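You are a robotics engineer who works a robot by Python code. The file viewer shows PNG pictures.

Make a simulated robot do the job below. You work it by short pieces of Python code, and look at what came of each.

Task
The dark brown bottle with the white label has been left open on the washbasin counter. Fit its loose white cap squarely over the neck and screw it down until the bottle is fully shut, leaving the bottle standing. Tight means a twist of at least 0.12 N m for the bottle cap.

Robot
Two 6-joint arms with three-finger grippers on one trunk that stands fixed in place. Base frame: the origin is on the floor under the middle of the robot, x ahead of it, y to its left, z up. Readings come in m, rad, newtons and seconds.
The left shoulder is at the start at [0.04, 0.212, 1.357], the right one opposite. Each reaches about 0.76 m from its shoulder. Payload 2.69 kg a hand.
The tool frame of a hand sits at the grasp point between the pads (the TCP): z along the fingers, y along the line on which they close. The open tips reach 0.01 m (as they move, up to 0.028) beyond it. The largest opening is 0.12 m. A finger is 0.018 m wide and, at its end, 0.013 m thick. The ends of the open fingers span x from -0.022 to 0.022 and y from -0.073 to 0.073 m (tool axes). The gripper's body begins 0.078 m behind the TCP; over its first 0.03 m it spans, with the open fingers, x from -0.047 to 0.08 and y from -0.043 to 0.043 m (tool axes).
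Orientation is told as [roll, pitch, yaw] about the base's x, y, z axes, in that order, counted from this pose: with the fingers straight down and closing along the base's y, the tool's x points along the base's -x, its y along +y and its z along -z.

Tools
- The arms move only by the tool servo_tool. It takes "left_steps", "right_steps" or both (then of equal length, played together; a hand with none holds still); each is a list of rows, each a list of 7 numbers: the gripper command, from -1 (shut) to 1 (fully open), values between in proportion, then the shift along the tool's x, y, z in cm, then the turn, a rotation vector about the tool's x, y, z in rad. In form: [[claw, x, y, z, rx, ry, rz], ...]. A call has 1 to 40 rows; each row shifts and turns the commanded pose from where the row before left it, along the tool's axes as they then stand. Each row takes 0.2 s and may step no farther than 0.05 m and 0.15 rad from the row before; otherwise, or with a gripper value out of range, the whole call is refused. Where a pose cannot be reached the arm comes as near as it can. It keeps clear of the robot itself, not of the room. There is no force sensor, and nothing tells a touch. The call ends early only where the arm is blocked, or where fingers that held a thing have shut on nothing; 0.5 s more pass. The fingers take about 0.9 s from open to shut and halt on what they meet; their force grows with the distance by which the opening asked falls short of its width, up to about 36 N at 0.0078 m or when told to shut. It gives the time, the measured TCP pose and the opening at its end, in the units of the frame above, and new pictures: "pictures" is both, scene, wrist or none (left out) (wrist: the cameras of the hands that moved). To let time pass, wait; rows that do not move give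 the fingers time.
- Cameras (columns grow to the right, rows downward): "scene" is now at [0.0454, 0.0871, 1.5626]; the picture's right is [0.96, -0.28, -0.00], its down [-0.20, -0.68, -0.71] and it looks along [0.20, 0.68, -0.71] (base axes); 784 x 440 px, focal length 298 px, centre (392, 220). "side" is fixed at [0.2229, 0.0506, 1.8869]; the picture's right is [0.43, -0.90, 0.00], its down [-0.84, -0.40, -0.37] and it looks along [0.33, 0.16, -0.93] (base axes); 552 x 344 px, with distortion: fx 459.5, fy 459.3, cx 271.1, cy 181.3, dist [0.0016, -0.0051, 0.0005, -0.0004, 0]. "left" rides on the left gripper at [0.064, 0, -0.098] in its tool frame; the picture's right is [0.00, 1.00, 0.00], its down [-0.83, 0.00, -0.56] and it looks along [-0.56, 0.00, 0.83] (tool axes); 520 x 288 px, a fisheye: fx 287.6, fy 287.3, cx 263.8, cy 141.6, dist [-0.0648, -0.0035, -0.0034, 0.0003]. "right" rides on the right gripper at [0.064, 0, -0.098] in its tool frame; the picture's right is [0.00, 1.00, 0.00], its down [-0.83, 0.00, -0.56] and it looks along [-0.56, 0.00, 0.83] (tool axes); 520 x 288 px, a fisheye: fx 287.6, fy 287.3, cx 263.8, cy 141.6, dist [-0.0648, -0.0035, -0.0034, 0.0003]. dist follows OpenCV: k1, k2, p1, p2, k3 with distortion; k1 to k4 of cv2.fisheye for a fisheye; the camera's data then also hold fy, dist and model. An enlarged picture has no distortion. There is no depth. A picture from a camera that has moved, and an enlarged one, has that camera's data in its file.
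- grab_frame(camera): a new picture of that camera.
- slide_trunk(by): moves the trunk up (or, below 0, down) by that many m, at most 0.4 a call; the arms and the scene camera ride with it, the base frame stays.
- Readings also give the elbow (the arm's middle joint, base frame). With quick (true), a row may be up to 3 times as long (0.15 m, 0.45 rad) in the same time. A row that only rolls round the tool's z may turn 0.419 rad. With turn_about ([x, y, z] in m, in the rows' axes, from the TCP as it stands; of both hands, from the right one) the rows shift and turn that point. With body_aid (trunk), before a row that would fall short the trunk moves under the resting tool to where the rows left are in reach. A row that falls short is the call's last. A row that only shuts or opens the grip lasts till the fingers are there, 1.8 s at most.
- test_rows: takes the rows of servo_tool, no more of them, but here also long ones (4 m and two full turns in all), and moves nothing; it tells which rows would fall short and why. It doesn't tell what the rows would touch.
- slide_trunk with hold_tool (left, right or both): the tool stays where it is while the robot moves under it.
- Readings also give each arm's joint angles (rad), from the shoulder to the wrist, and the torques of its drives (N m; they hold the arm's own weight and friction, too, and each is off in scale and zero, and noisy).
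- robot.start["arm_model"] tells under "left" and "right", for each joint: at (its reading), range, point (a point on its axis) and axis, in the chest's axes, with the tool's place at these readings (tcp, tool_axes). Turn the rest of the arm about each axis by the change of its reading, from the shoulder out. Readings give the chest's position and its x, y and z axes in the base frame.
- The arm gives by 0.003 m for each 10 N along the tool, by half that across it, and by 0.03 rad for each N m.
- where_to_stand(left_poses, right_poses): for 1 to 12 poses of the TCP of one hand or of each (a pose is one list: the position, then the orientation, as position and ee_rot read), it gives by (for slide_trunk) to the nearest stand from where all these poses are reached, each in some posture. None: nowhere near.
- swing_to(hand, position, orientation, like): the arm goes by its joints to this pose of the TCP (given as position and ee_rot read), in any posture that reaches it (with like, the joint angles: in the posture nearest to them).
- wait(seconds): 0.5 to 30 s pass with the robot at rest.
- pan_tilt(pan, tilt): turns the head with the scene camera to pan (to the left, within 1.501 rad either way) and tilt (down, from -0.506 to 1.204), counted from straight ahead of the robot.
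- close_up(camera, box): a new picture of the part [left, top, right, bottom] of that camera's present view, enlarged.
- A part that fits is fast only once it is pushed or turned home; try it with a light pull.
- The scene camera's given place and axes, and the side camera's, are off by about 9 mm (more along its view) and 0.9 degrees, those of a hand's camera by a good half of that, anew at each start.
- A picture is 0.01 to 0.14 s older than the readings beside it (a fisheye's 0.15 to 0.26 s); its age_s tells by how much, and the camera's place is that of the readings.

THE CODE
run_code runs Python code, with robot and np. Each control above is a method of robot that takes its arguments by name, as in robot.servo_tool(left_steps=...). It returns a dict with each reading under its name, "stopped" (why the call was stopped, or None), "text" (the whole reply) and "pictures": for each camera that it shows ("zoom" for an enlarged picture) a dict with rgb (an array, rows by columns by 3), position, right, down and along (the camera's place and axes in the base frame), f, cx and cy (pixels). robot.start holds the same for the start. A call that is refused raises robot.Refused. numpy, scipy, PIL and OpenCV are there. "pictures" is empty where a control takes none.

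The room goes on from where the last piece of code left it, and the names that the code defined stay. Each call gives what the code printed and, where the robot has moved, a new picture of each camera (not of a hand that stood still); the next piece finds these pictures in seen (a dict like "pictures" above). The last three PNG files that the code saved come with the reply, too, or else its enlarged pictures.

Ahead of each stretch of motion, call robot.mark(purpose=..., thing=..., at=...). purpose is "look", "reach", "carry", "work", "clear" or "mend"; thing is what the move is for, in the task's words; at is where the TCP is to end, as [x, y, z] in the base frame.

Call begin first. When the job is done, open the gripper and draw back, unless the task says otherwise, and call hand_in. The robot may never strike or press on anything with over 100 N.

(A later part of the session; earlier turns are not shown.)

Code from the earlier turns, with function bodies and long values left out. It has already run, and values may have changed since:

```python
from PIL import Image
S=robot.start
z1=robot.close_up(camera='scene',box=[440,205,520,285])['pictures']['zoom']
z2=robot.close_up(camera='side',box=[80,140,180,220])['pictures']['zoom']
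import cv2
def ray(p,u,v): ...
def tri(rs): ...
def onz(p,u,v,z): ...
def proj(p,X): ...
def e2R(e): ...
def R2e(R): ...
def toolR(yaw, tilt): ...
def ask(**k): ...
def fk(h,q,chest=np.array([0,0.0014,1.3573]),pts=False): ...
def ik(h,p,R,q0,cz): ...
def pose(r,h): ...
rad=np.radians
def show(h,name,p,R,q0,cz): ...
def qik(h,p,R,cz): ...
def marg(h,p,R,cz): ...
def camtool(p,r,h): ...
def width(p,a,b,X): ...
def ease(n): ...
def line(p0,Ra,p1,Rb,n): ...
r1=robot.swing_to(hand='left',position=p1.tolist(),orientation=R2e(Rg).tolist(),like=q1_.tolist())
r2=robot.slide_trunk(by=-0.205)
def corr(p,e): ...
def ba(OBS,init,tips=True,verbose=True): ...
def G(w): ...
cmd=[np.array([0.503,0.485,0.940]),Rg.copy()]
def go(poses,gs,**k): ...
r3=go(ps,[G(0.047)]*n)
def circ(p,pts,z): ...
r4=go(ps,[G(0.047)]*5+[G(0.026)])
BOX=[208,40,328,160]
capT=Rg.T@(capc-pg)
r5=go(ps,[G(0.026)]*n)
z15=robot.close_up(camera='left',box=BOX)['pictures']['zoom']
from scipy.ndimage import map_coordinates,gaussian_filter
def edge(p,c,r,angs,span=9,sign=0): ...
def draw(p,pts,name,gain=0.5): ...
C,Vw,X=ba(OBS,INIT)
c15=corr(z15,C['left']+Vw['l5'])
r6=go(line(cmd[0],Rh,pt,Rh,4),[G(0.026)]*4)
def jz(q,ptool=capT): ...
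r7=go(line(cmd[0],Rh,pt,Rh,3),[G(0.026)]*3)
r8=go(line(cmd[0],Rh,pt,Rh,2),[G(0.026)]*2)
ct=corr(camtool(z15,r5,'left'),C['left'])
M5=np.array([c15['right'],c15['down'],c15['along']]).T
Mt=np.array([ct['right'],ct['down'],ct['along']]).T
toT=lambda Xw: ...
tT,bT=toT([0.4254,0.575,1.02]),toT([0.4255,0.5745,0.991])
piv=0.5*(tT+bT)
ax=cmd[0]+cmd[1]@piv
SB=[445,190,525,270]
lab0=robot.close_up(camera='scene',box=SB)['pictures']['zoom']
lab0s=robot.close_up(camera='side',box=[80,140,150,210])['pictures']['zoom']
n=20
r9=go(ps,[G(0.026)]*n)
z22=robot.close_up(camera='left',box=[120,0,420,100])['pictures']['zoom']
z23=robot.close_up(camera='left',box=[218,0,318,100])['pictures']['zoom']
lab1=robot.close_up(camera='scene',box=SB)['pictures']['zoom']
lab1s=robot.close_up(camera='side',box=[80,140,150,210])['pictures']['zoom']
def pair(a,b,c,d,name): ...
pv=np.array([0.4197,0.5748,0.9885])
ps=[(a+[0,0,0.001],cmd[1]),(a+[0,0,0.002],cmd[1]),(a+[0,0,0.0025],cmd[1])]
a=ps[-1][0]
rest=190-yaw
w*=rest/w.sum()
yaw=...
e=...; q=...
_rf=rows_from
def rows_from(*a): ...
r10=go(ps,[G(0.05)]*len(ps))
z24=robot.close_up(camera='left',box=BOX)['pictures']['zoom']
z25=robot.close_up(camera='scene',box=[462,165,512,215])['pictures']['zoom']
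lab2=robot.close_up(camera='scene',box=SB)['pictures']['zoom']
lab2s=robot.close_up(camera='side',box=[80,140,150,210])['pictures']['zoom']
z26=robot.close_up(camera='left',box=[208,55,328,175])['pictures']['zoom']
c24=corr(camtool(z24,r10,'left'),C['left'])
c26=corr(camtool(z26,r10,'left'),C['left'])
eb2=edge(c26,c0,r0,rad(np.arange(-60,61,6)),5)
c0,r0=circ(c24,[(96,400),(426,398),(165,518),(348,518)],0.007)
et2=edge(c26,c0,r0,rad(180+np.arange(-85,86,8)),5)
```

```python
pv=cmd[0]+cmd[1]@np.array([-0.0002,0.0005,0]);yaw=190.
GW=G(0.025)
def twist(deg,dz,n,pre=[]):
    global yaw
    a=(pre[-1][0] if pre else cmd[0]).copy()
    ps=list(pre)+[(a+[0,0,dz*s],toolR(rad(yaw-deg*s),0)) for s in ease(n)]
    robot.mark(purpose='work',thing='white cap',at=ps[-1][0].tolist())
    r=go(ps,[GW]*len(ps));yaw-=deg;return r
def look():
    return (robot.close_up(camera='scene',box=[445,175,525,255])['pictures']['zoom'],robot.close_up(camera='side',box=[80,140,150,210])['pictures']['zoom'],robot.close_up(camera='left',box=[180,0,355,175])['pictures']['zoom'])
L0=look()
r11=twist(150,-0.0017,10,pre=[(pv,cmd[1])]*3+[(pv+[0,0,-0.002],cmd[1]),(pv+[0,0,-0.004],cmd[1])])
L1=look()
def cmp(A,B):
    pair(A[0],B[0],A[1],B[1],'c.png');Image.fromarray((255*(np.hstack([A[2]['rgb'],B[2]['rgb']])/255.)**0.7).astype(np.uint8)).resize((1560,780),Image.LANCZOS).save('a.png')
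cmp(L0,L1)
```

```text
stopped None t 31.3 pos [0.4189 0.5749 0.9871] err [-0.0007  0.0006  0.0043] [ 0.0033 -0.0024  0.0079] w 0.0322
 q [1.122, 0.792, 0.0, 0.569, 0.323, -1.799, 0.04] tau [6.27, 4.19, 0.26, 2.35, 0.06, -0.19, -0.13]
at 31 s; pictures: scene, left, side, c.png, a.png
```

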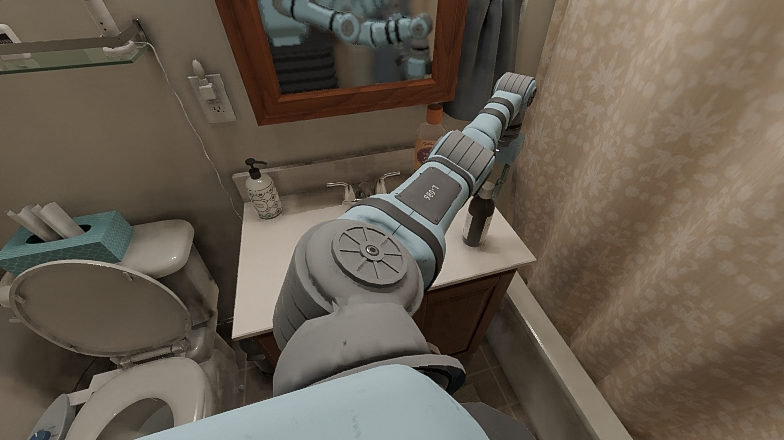

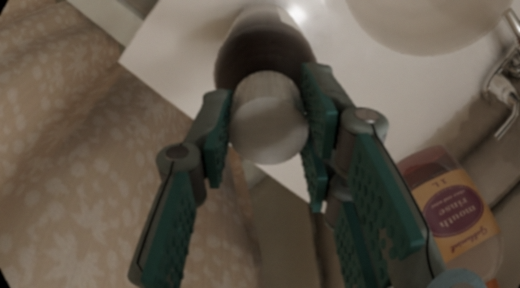

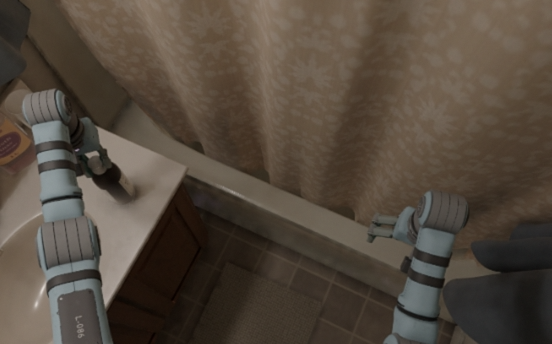

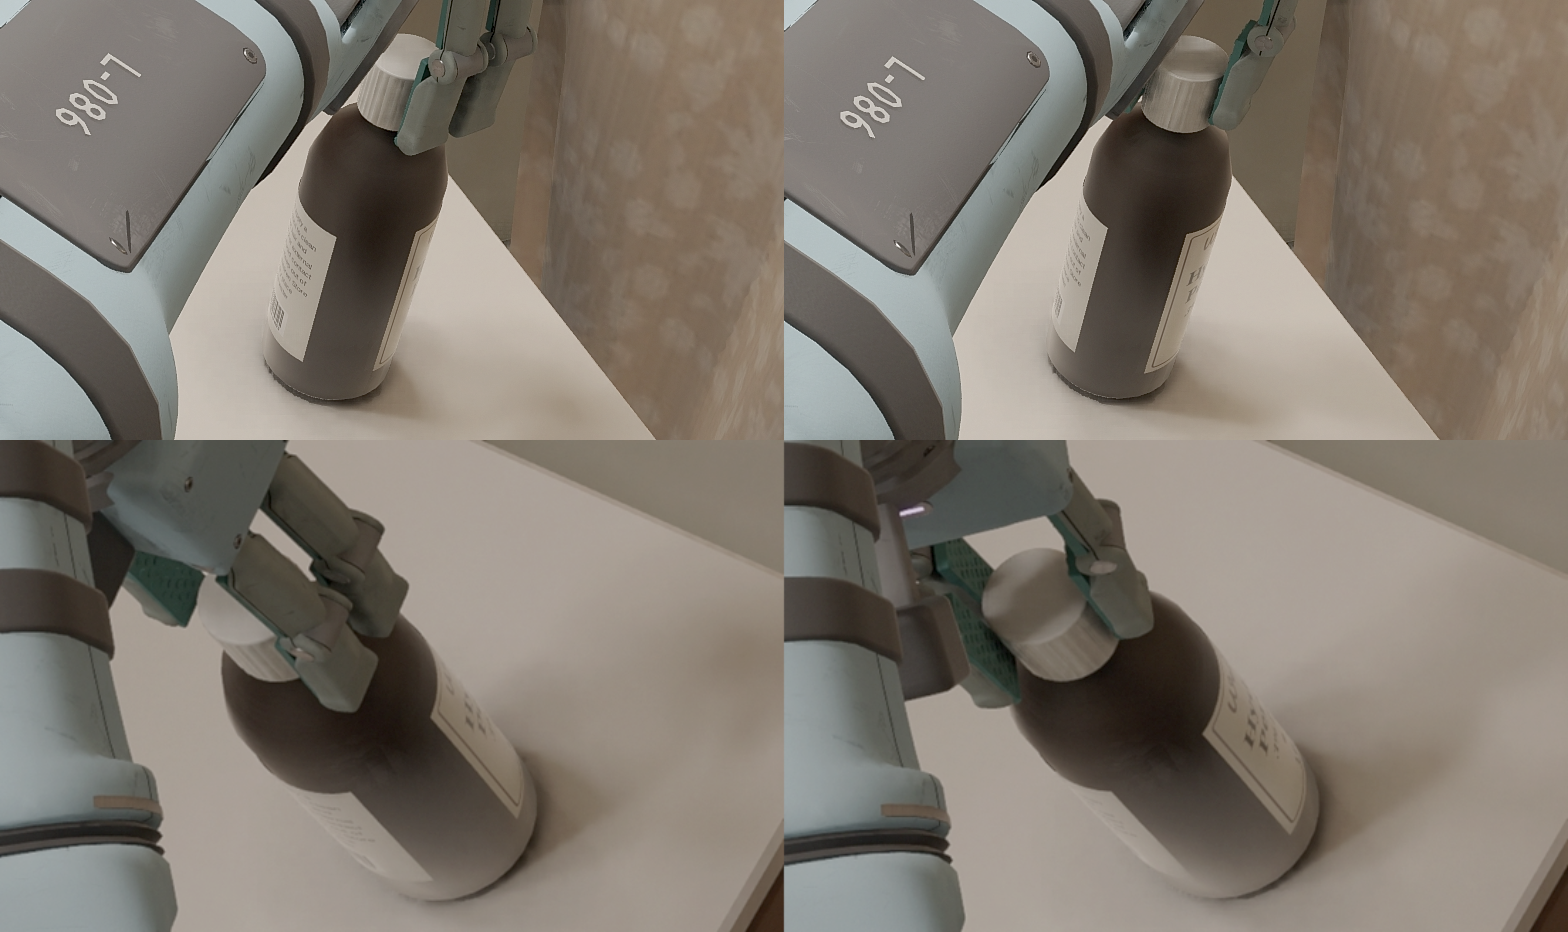

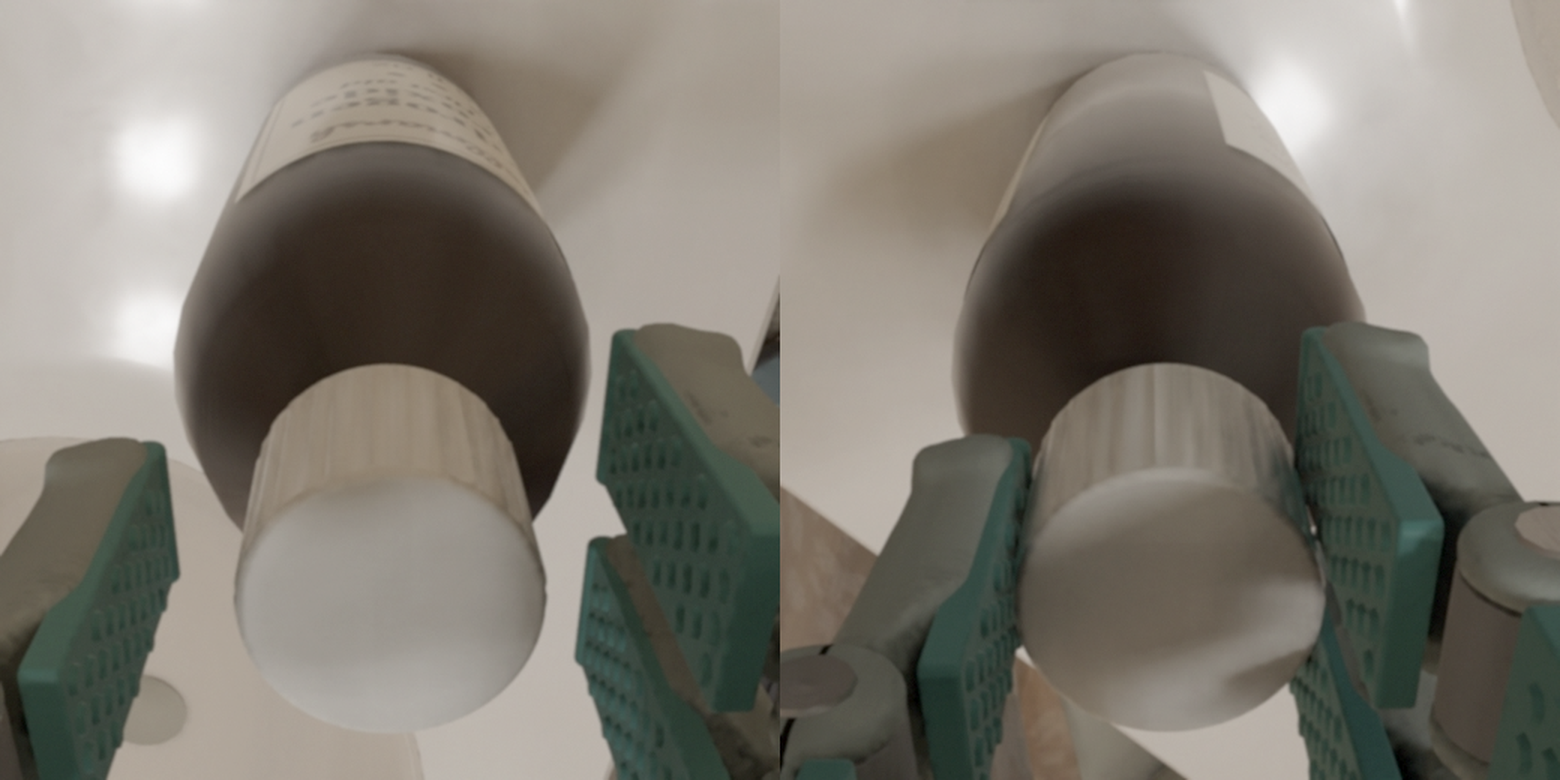

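```python
def label_edges(p,cam,axis=np.array([0.4212,0.5752]),r=0.0335,zs=np.arange(0.815,0.875,0.003),rng=(150,310)):
    c=corr(p,C[cam]);g=p['rgb'].astype(float).mean(2);A=np.arange(*rng,0.25)
    prof=np.mean([map_coordinates(g,(proj(c,np.c_[axis[0]+r*np.cos(rad(A)),axis[1]+r*np.sin(rad(A)),np.full(len(A),z)])[:,::-1].T-.5),order=1) for z in zs],0)
    d=np.gradient(gaussian_filter(prof,3));m=(A>175)&(A<235);m2=(A>238)&(A<300)
    return A[m][np.argmin(d[m])],A[m2][np.argmax(d[m2])]
for L in (L0,L1): print(label_edges(L[0],'scene'),label_edges(L[1],'side'))
print(label_edges(z1,'scene'),label_edges(z2,'side'))
print(jz(r11['left_joint angles']))
print(r11['text'])
```

```text
(np.float64(216.75), np.float64(281.0)) (np.float64(216.0), np.float64(280.0))
(np.float64(203.75), np.float64(267.5)) (np.float64(203.75), np.float64(267.5))
(np.float64(219.25), np.float64(284.0)) (np.float64(219.0), np.float64(283.0))
[[ 0.2664 -0.3286  0.      0.1901  0.1391  0.182  -0.0018]
 [-0.0001  0.4603  0.      0.0724 -0.1778  0.1423  0.0021]
 [ 0.3826  0.1583  0.      0.2301 -0.0001  0.0034 -0.    ]]
t: 31.3
left_position: [0.4189, 0.5749, 0.9871]
left_ee_rot: [0.001, -0.004, 0.706]
left_width: 0.0322
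left_joint angles: [1.122, 0.792, 0.0, 0.569, 0.323, -1.799, 0.04]
left_joint torques: [6.27, 4.19, 0.26, 2.35, 0.06, -0.19, -0.13]
left_elbow: [0.2366, 0.423, 1.1751]
right_position: [0.5289, -0.0905, 0.9857]
right_ee_rot: [0.002, 0.001, 0.001]
right_width: 0.12
right_joint angles: [1.093, -0.267, 0.0, 0.876, -0.133, -1.981, 0.185]
right_joint torques: [17.18, -2.24, 0.09, 3.58, 0.12, 0.01, 0.05]
right_elbow: [0.304, -0.1372, 1.1351]
left joints allow a turn about the tool's z of: [2.967, -2.967]
trunk travel left (down, up): [-0.369, 0.129]
chest position: [-0.0009, -0.0019, 1.2405]
chest axes: [[1.0, 0.0001, 0.0008], [-0.0001, 1.0, 0.001], [-0.0008, -0.001, 1.0]]
head pan, tilt: [1.29, 0.785]
at 31 s; pictures: none, as the robot has not moved
```

```python
GW=G(0.021)
a=cmd[0].copy()
r12=twist(10,-0.0005,4,pre=[(a+[0,0,-0.0015],cmd[1]),(a+[0,0,-0.0035],cmd[1]),(a+[0,0,-0.005],cmd[1])])
L2=look();cmp(L1,L2)
print(label_edges(L2[0],'scene'),label_edges(L2[1],'side'))
```

```text
stopped None t 32.9 pos [0.4197 0.5712 0.9855] err [ 0.0001 -0.0031  0.0082] [ 0.0035 -0.006   0.0084] w 0.0322
 q [1.114, 0.794, 0.0, 0.579, 0.335, -1.801, -0.127] tau [2.92, 3.83, 0.25, 0.34, -0.36, 0.04, -0.35]
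(np.float64(201.5), np.float64(265.25)) (np.float64(201.0), np.float64(263.5))
at 33 s; pictures: scene, left, side, c.png, a.png
```

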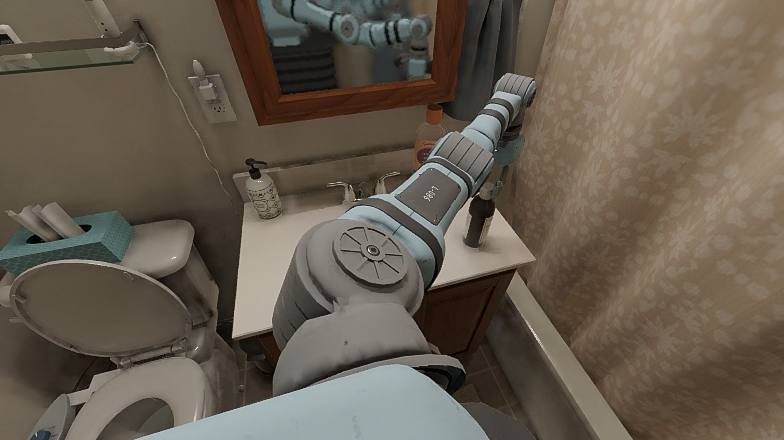

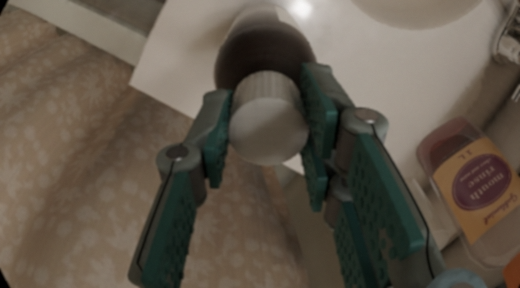

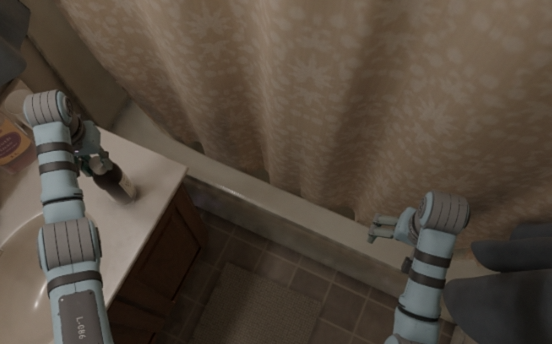

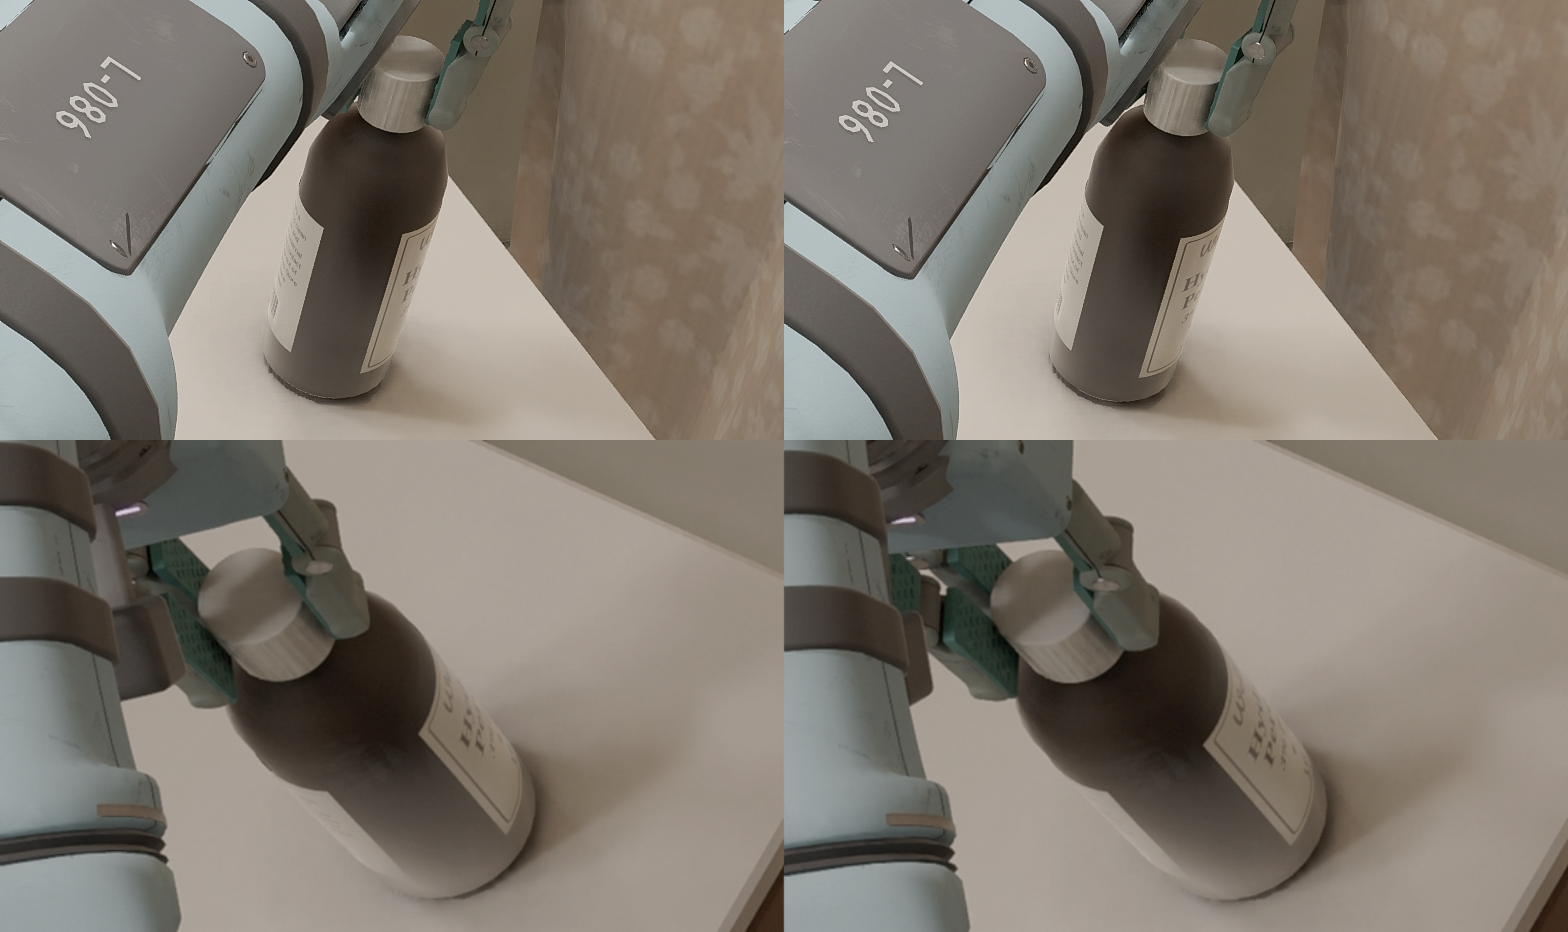

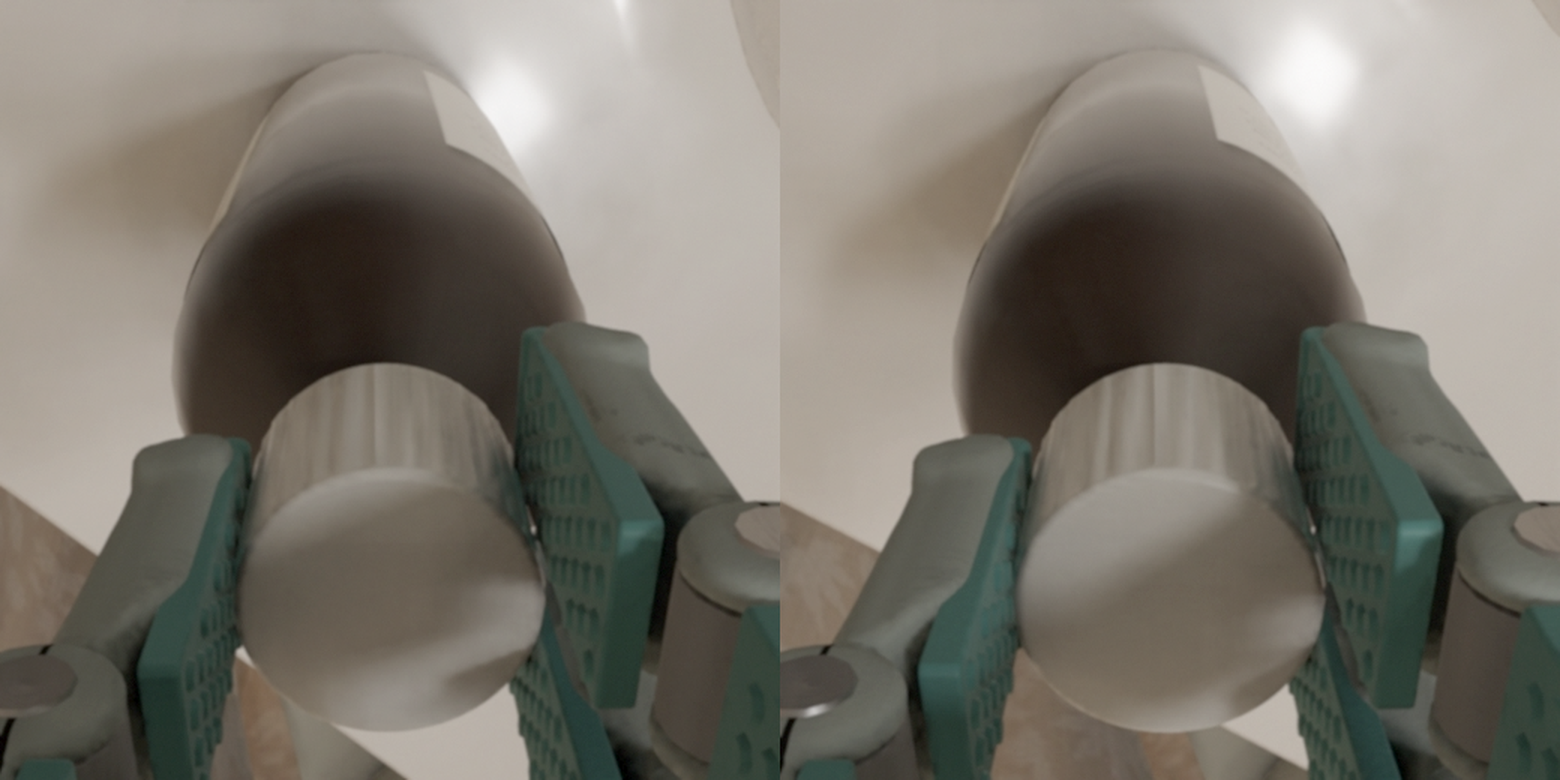

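```python
def hand_edge(p,r=0.0335):
    c=corr(camtool(p,r12,'left'),C['left']);g=p['rgb'].astype(float).mean(2);A=np.arange(0,50,0.1)
    prof=np.mean([map_coordinates(g,(proj(c,np.c_[r*np.cos(rad(A)),r*np.sin(rad(A)),np.full(len(A),z)])[:,::-1].T-.5),order=1) for z in np.arange(0.105,0.15,0.002)],0)
    return A[np.argmax(np.gradient(gaussian_filter(prof,6)))]
print(hand_edge(L1[2]),hand_edge(L2[2]))
for p in (z2,lab0s,lab1s,lab2s,L0[1],L1[1],L2[1]): print(label_edges(p,'side'))
def sil(p,rows):
    g=gaussian_filter(p['rgb'].astype(float).mean(2),1);o=[]
    for v in rows:
        d=np.gradient(g[v]);e=[]
        for lo,hi,s in ((100,180,-1),(340,410,1)):
            i=lo+np.argmax(s*d[lo:hi]);w=np.clip(s*d[i-3:i+4],0,None);e.append(w@np.arange(i-3,i+4)/w.sum())
        o.append(e[1]-e[0])
    return np.round(o,1)
for L in (L0,L1,L2): print(sil(L[2],[170,180,190,200,208]))
print([x['left_joint torques'][6] for x in (S,r1,r2,r3,r4,r5,r6,r7,r8,r9,r10,r11,r12)])
```

```text
18.900000000000002 16.8
(np.float64(219.0), np.float64(283.0))
(np.float64(217.25), np.float64(281.25))
(np.float64(216.0), np.float64(279.75))
(np.float64(216.0), np.float64(280.0))
(np.float64(216.0), np.float64(280.0))
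(np.float64(203.75), np.float64(267.5))
(np.float64(201.0), np.float64(263.5))
[240.7 248.7 256.2 263.3 268.4]
[243.8 251.2 258.3 264.5 268.7]
[245.  252.  258.9 265.3 268.9]
[-0.12, -0.03, -0.02, 0.0, -0.09, -0.11, -0.06, -0.09, -0.09, -0.05, -0.02, -0.13, -0.35]
at 33 s; pictures: none, as the robot has not moved
```

```python
a=cmd[0].copy();pn=np.array([a[0],a[1]-0.002,0.9862])
ps=[(a+(pn-a)*s,cmd[1]) for s in (0.5,1)]+[(pn,toolR(rad(yaw-d),0)) for d in (2,4)]
Rf=ps[-1][1];ps+=[(pn+[0,0,d],Rf) for d in (0.002,0.0045,0.006)]
robot.mark(purpose='work',thing='white cap (light pull to check it)',at=ps[-1][0].tolist())
r13=go(ps,[GW]*len(ps));yaw-=4
L3=look();cmp(L2,L3)
print(hand_edge(L2[2]),hand_edge(L3[2]),sil(L3[2],[170,180,190,200,208]),label_edges(L3[1],'side'))
```

```text
stopped None t 34.5 pos [0.4192 0.5733 0.9889] err [-0.0004  0.001  -0.0033] [-0.0013  0.0049 -0.0008] w 0.0322
 q [1.114, 0.794, 0.0, 0.604, 0.328, -1.833, -0.199] tau [11.09, 7.01, 0.11, 5.48, -0.03, 0.12, -0.12]
16.8 16.3 [244.5 251.9 258.8 264.7 268.3] (np.float64(189.25), np.float64(254.25))
at 34 s; pictures: scene, right, left, side, c.png, a.png
```

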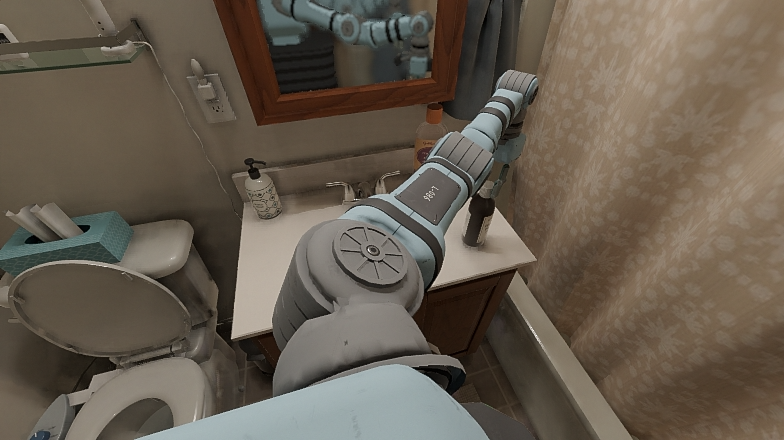

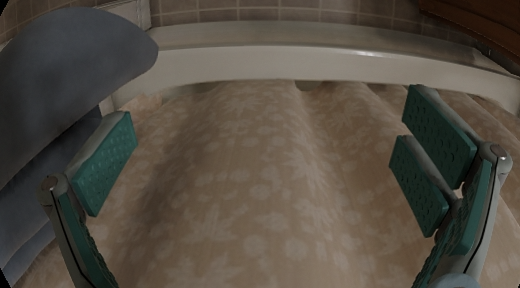

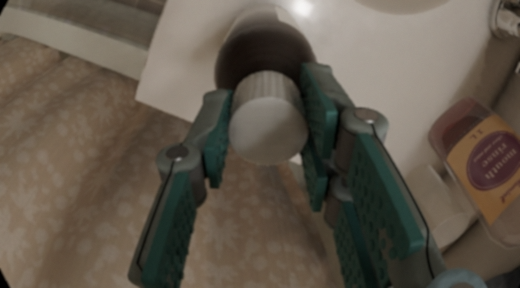

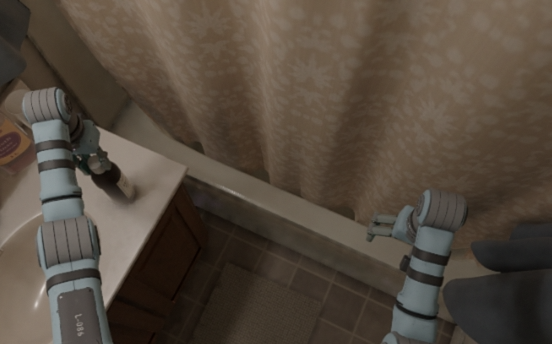

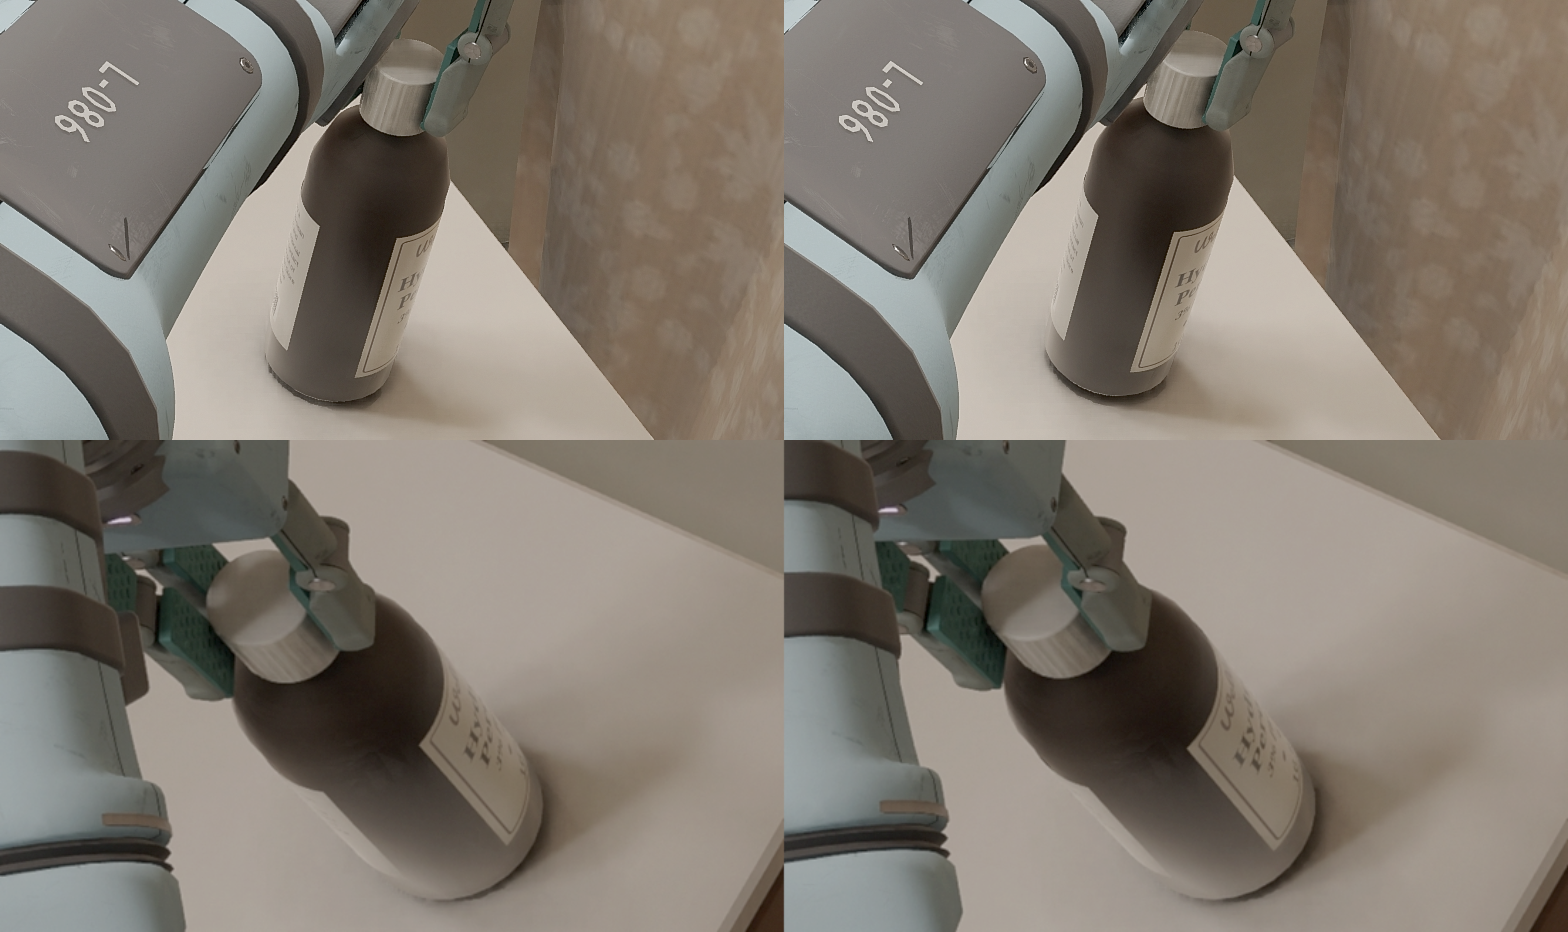

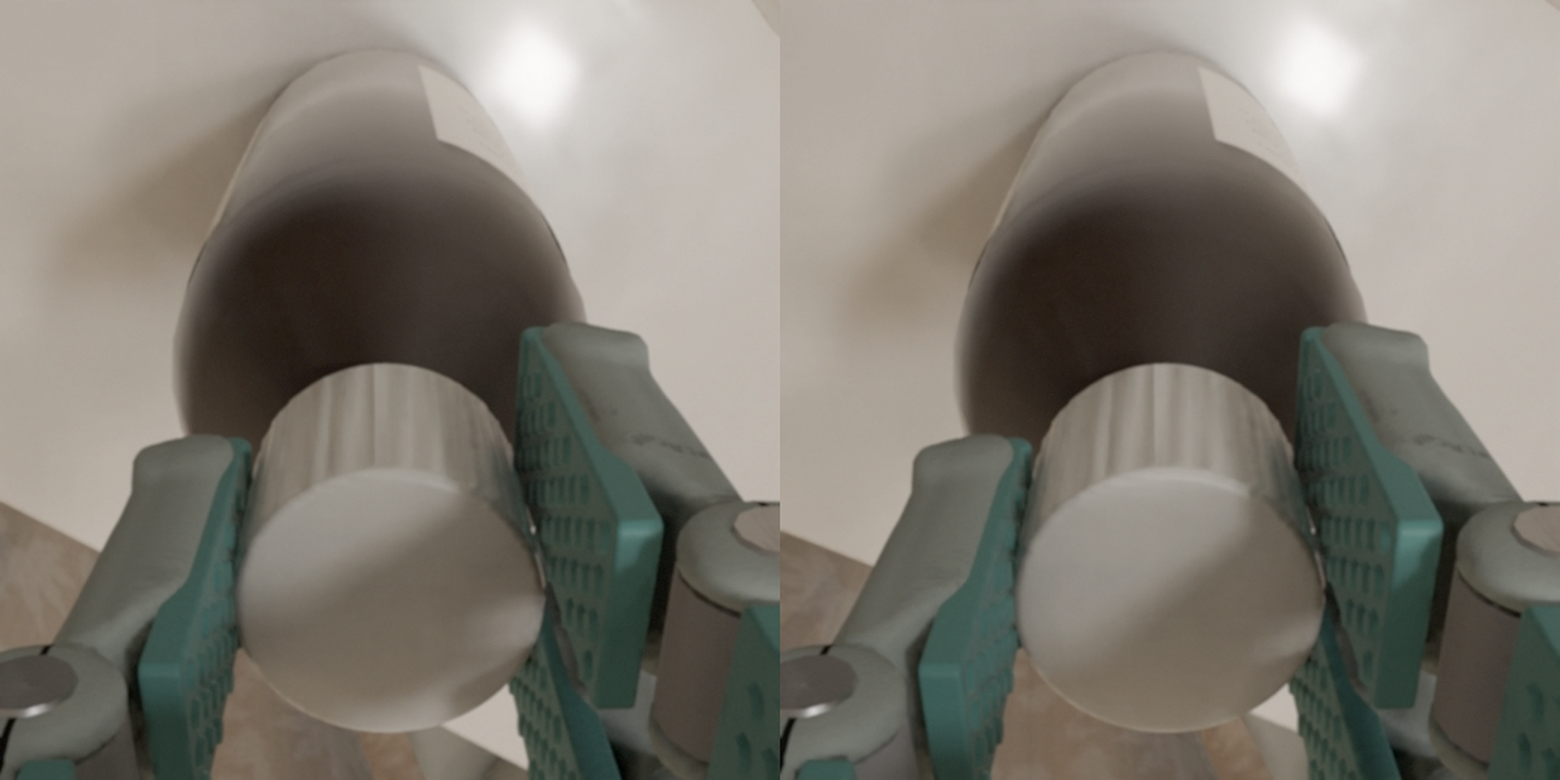

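```python
a=cmd[0].copy()
ps=[(a+[0,0.001*s,0],toolR(rad(yaw+22*s),0)) for s in ease(4)]
Rf=ps[-1][1];b=ps[-1][0];ps+=[(b+[0,0,-d],Rf) for d in (0.0005,0.003,0.006)]
robot.mark(purpose='carry',thing='dark brown bottle',at=ps[-1][0].tolist())
r14=go(ps,[GW]*len(ps));yaw+=22
h=robot.close_up(camera='left',box=[180,0,355,175])['pictures']['zoom'];he=hand_edge(h);print('label vs cap',he)
assert abs(he-16.5)<1.5 and r14['left_position'][2]<0.9885
a=cmd[0].copy();pe=np.array([0.385,0.515,1.055]);ps=[(a,Rf)]
for s in ease(7):
    p=a+(pe-a)*np.array([s*s,s*s,1-(1-s)**1.4]);ps.append((p,toolR(rad(yaw),rad(30*s))))
print([round(float(marg('left',p,R,1.2415)),2) for p,R in ps])
robot.mark(purpose='clear',thing='dark brown bottle',at=pe.tolist())
r15=go(ps,[G(0.06)]+[1]*7)
L4=look();cmp(L0,L4);print(label_edges(L4[0],'scene'),label_edges(L4[1],'side'))
```

```text
stopped None t 36.2 pos [0.4197 0.5729 0.9857] err [ 0.0001 -0.0004 -0.0005] [ 0.0007 -0.0007  0.0032] w 0.0322
 q [1.11, 0.794, 0.0, 0.593, 0.333, -1.815, 0.185] tau [9.16, 5.24, -0.16, 5.0, 0.16, 0.12, 0.0]
label vs cap 15.8
Traceback (most recent call last):
  File "code32", line 12, in <module>
    print([round(float(marg('left',p,R,1.2415)),2) for p,R in ps])
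                       ~~~~^^^^^^^^^^^^^^^^^^^
  File "code6", line 19, in marg
    r=qik(h,p,R,cz)
  File "code6", line 8, in qik
    c=(d*d-L1*L1-L2*L2)/(2*L1*L2)
           ~~^~~
TypeError: can't multiply sequence by non-int of type 'tuple'
at 36 s; pictures: scene, left, side, 115_zoom.png
```

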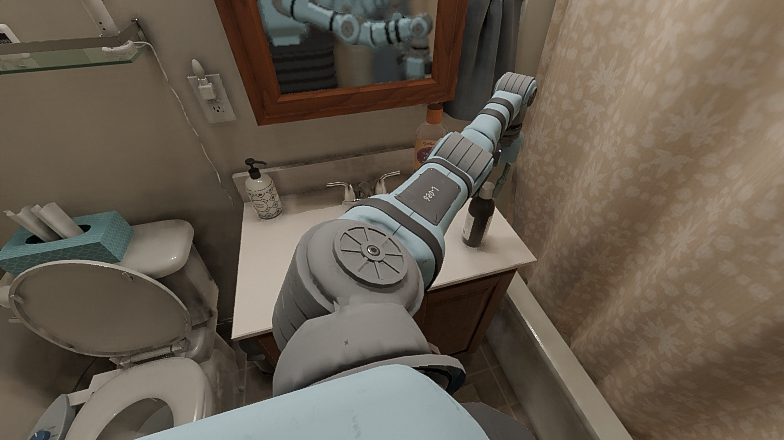

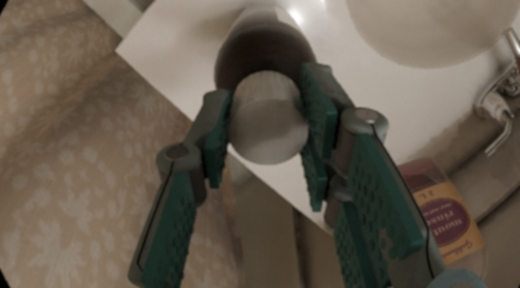

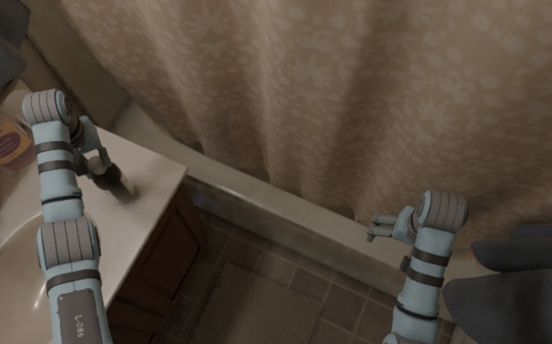

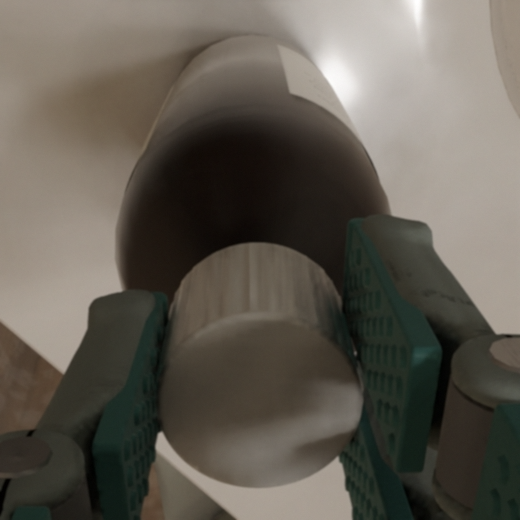

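```python
L1=np.hypot(0.2843,0.0763);L2=np.hypot(0.2281,0.0764)
a=cmd[0].copy()
for pe,tl in (([0.385,0.525,1.055],35),([0.39,0.535,1.06],38),([0.40,0.545,1.06],35)):
    pe=np.array(pe);ps=[(a,Rf)]
    for s in ease(7):
        p=a+(pe-a)*np.array([s*s,s*s,1-(1-s)**1.4]);ps.append((p,toolR(rad(yaw),rad(tl*s))))
    m=[round(float(marg('left',p,R,1.2415)),2) for p,R in ps];print(m)
    if min(m[2:])>0.04: break
robot.mark(purpose='clear',thing='dark brown bottle',at=pe.tolist())
r15=go(ps,[G(0.06)]+[1]*7)
K4=look();cmp(L0,K4);print(label_edges(K4[0],'scene'),label_edges(K4[1],'side'))
f=robot.close_up(camera='left',box=[120,0,420,100])['pictures']['zoom'];draw(f,[],'b.png',0.7)
```

```text
[0.04, 0.11, 0.1, 0.11, 0.16, 0.24, 0.34, 0.45]
stopped None t 38.7 pos [0.3855 0.5237 1.0535] err [ 0.0005 -0.0013 -0.0015] [ 0.0053 -0.0048  0.0022] w 0.1197
 q [0.124, 1.395, 0.0, 1.99, 0.876, -1.546, 1.211] tau [5.38, 12.76, 0.22, 0.79, -0.61, 0.35, -0.06]
(np.float64(213.5), np.float64(277.25)) (np.float64(212.0), np.float64(276.25))
at 39 s; pictures: scene, left, side, c.png, a.png, b.png
```

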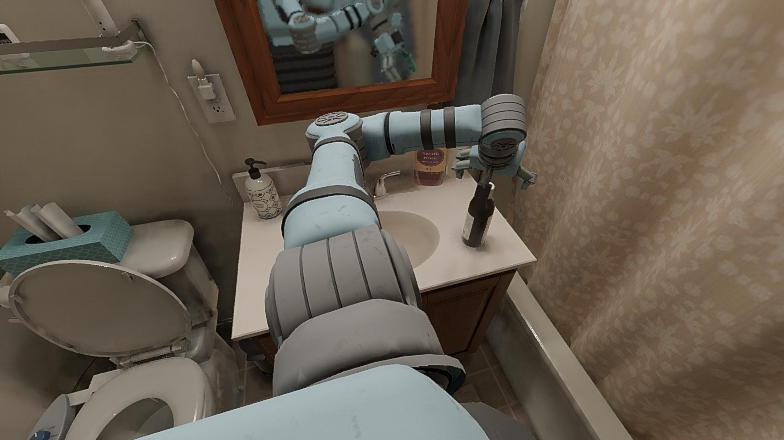

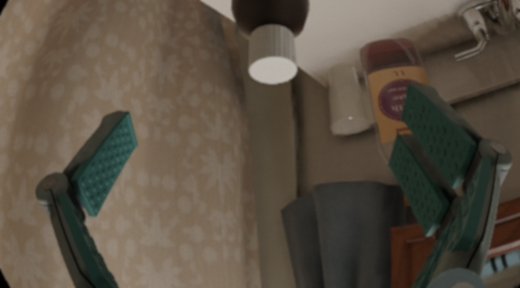

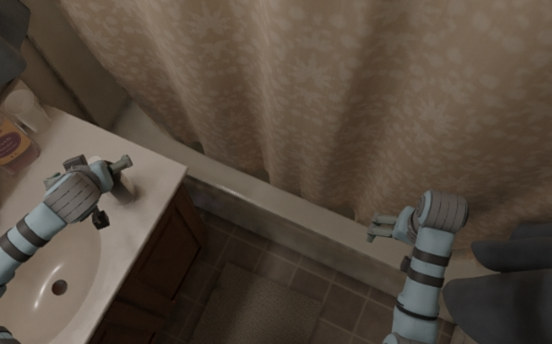

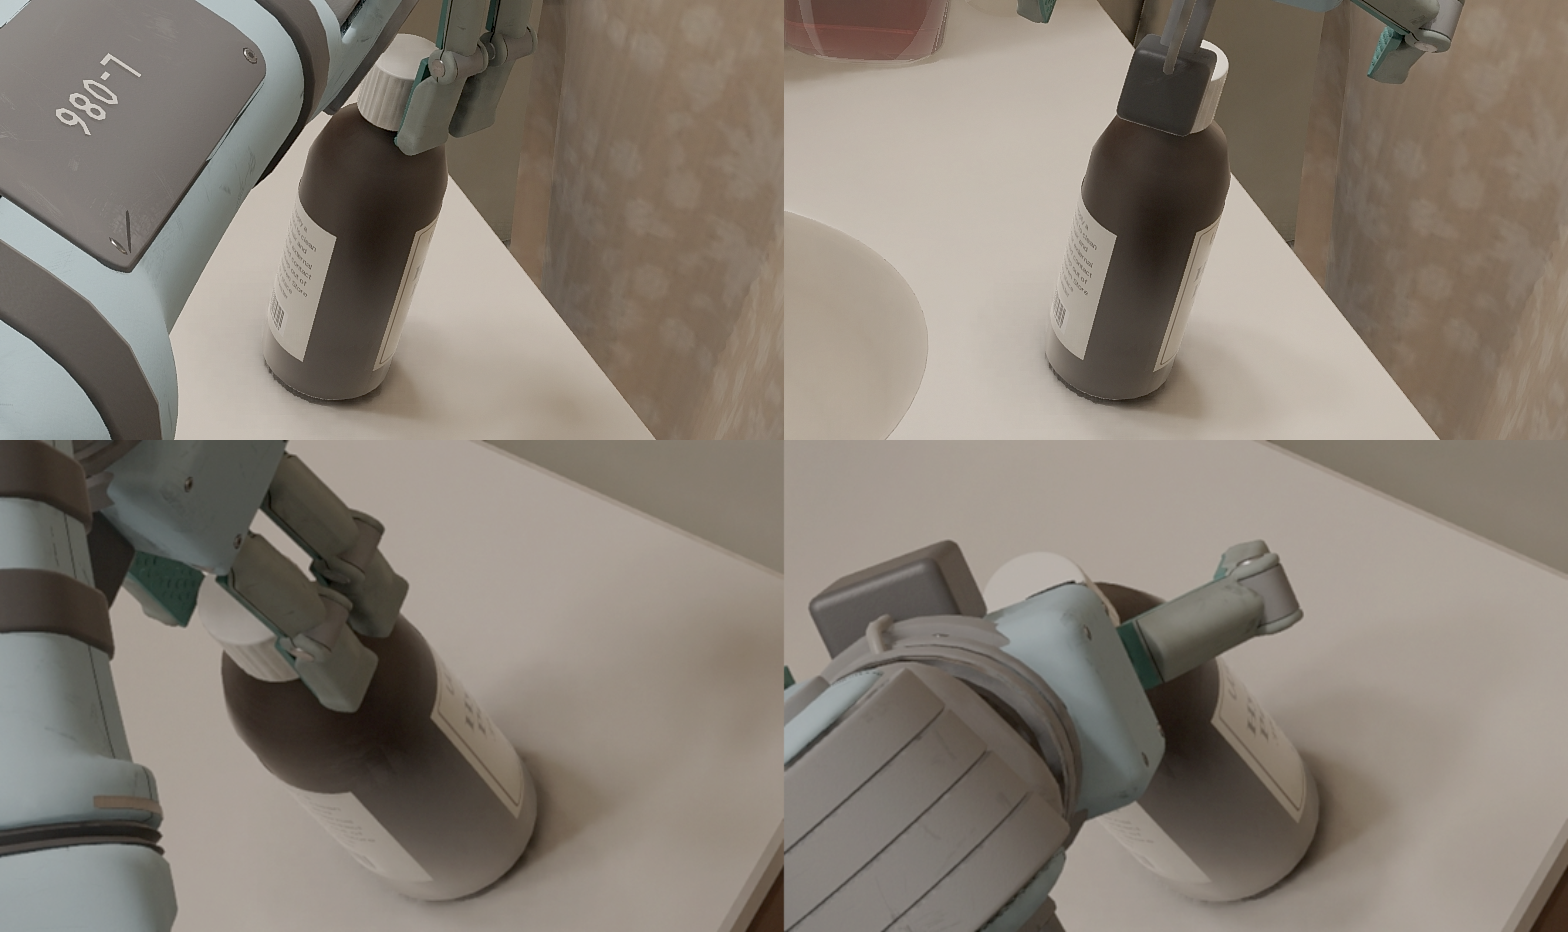

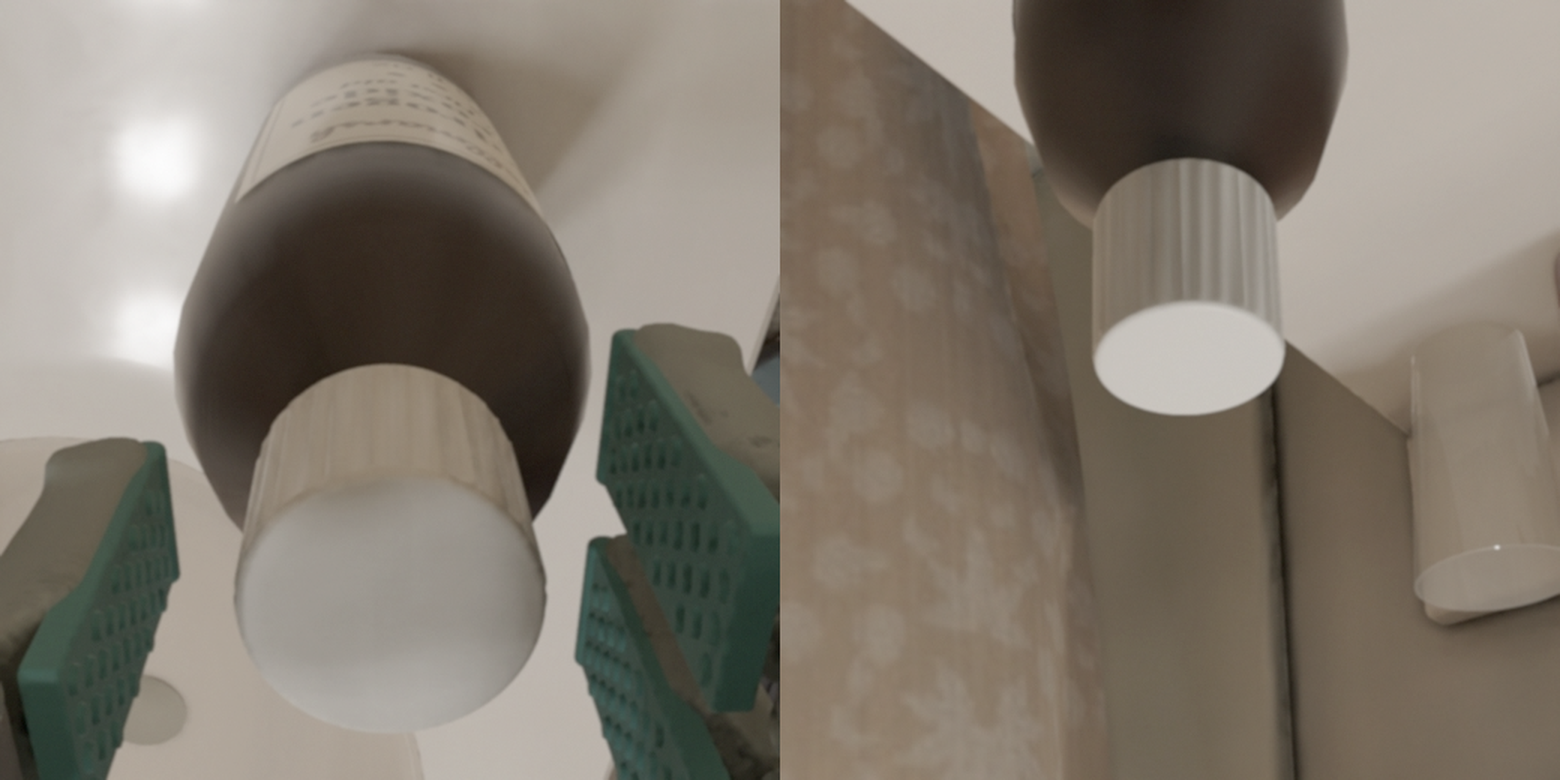

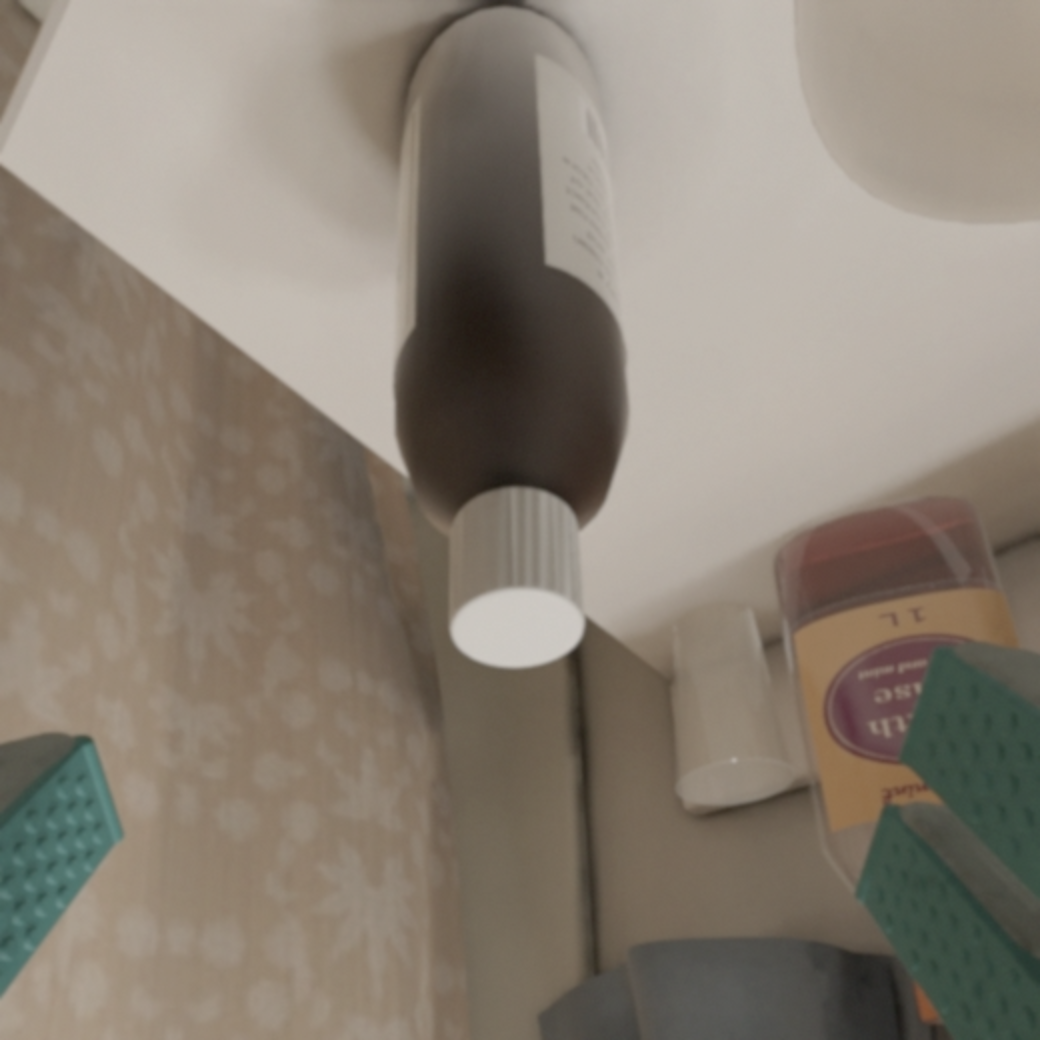

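Request:
hand_in()

```text
Handed in.
```

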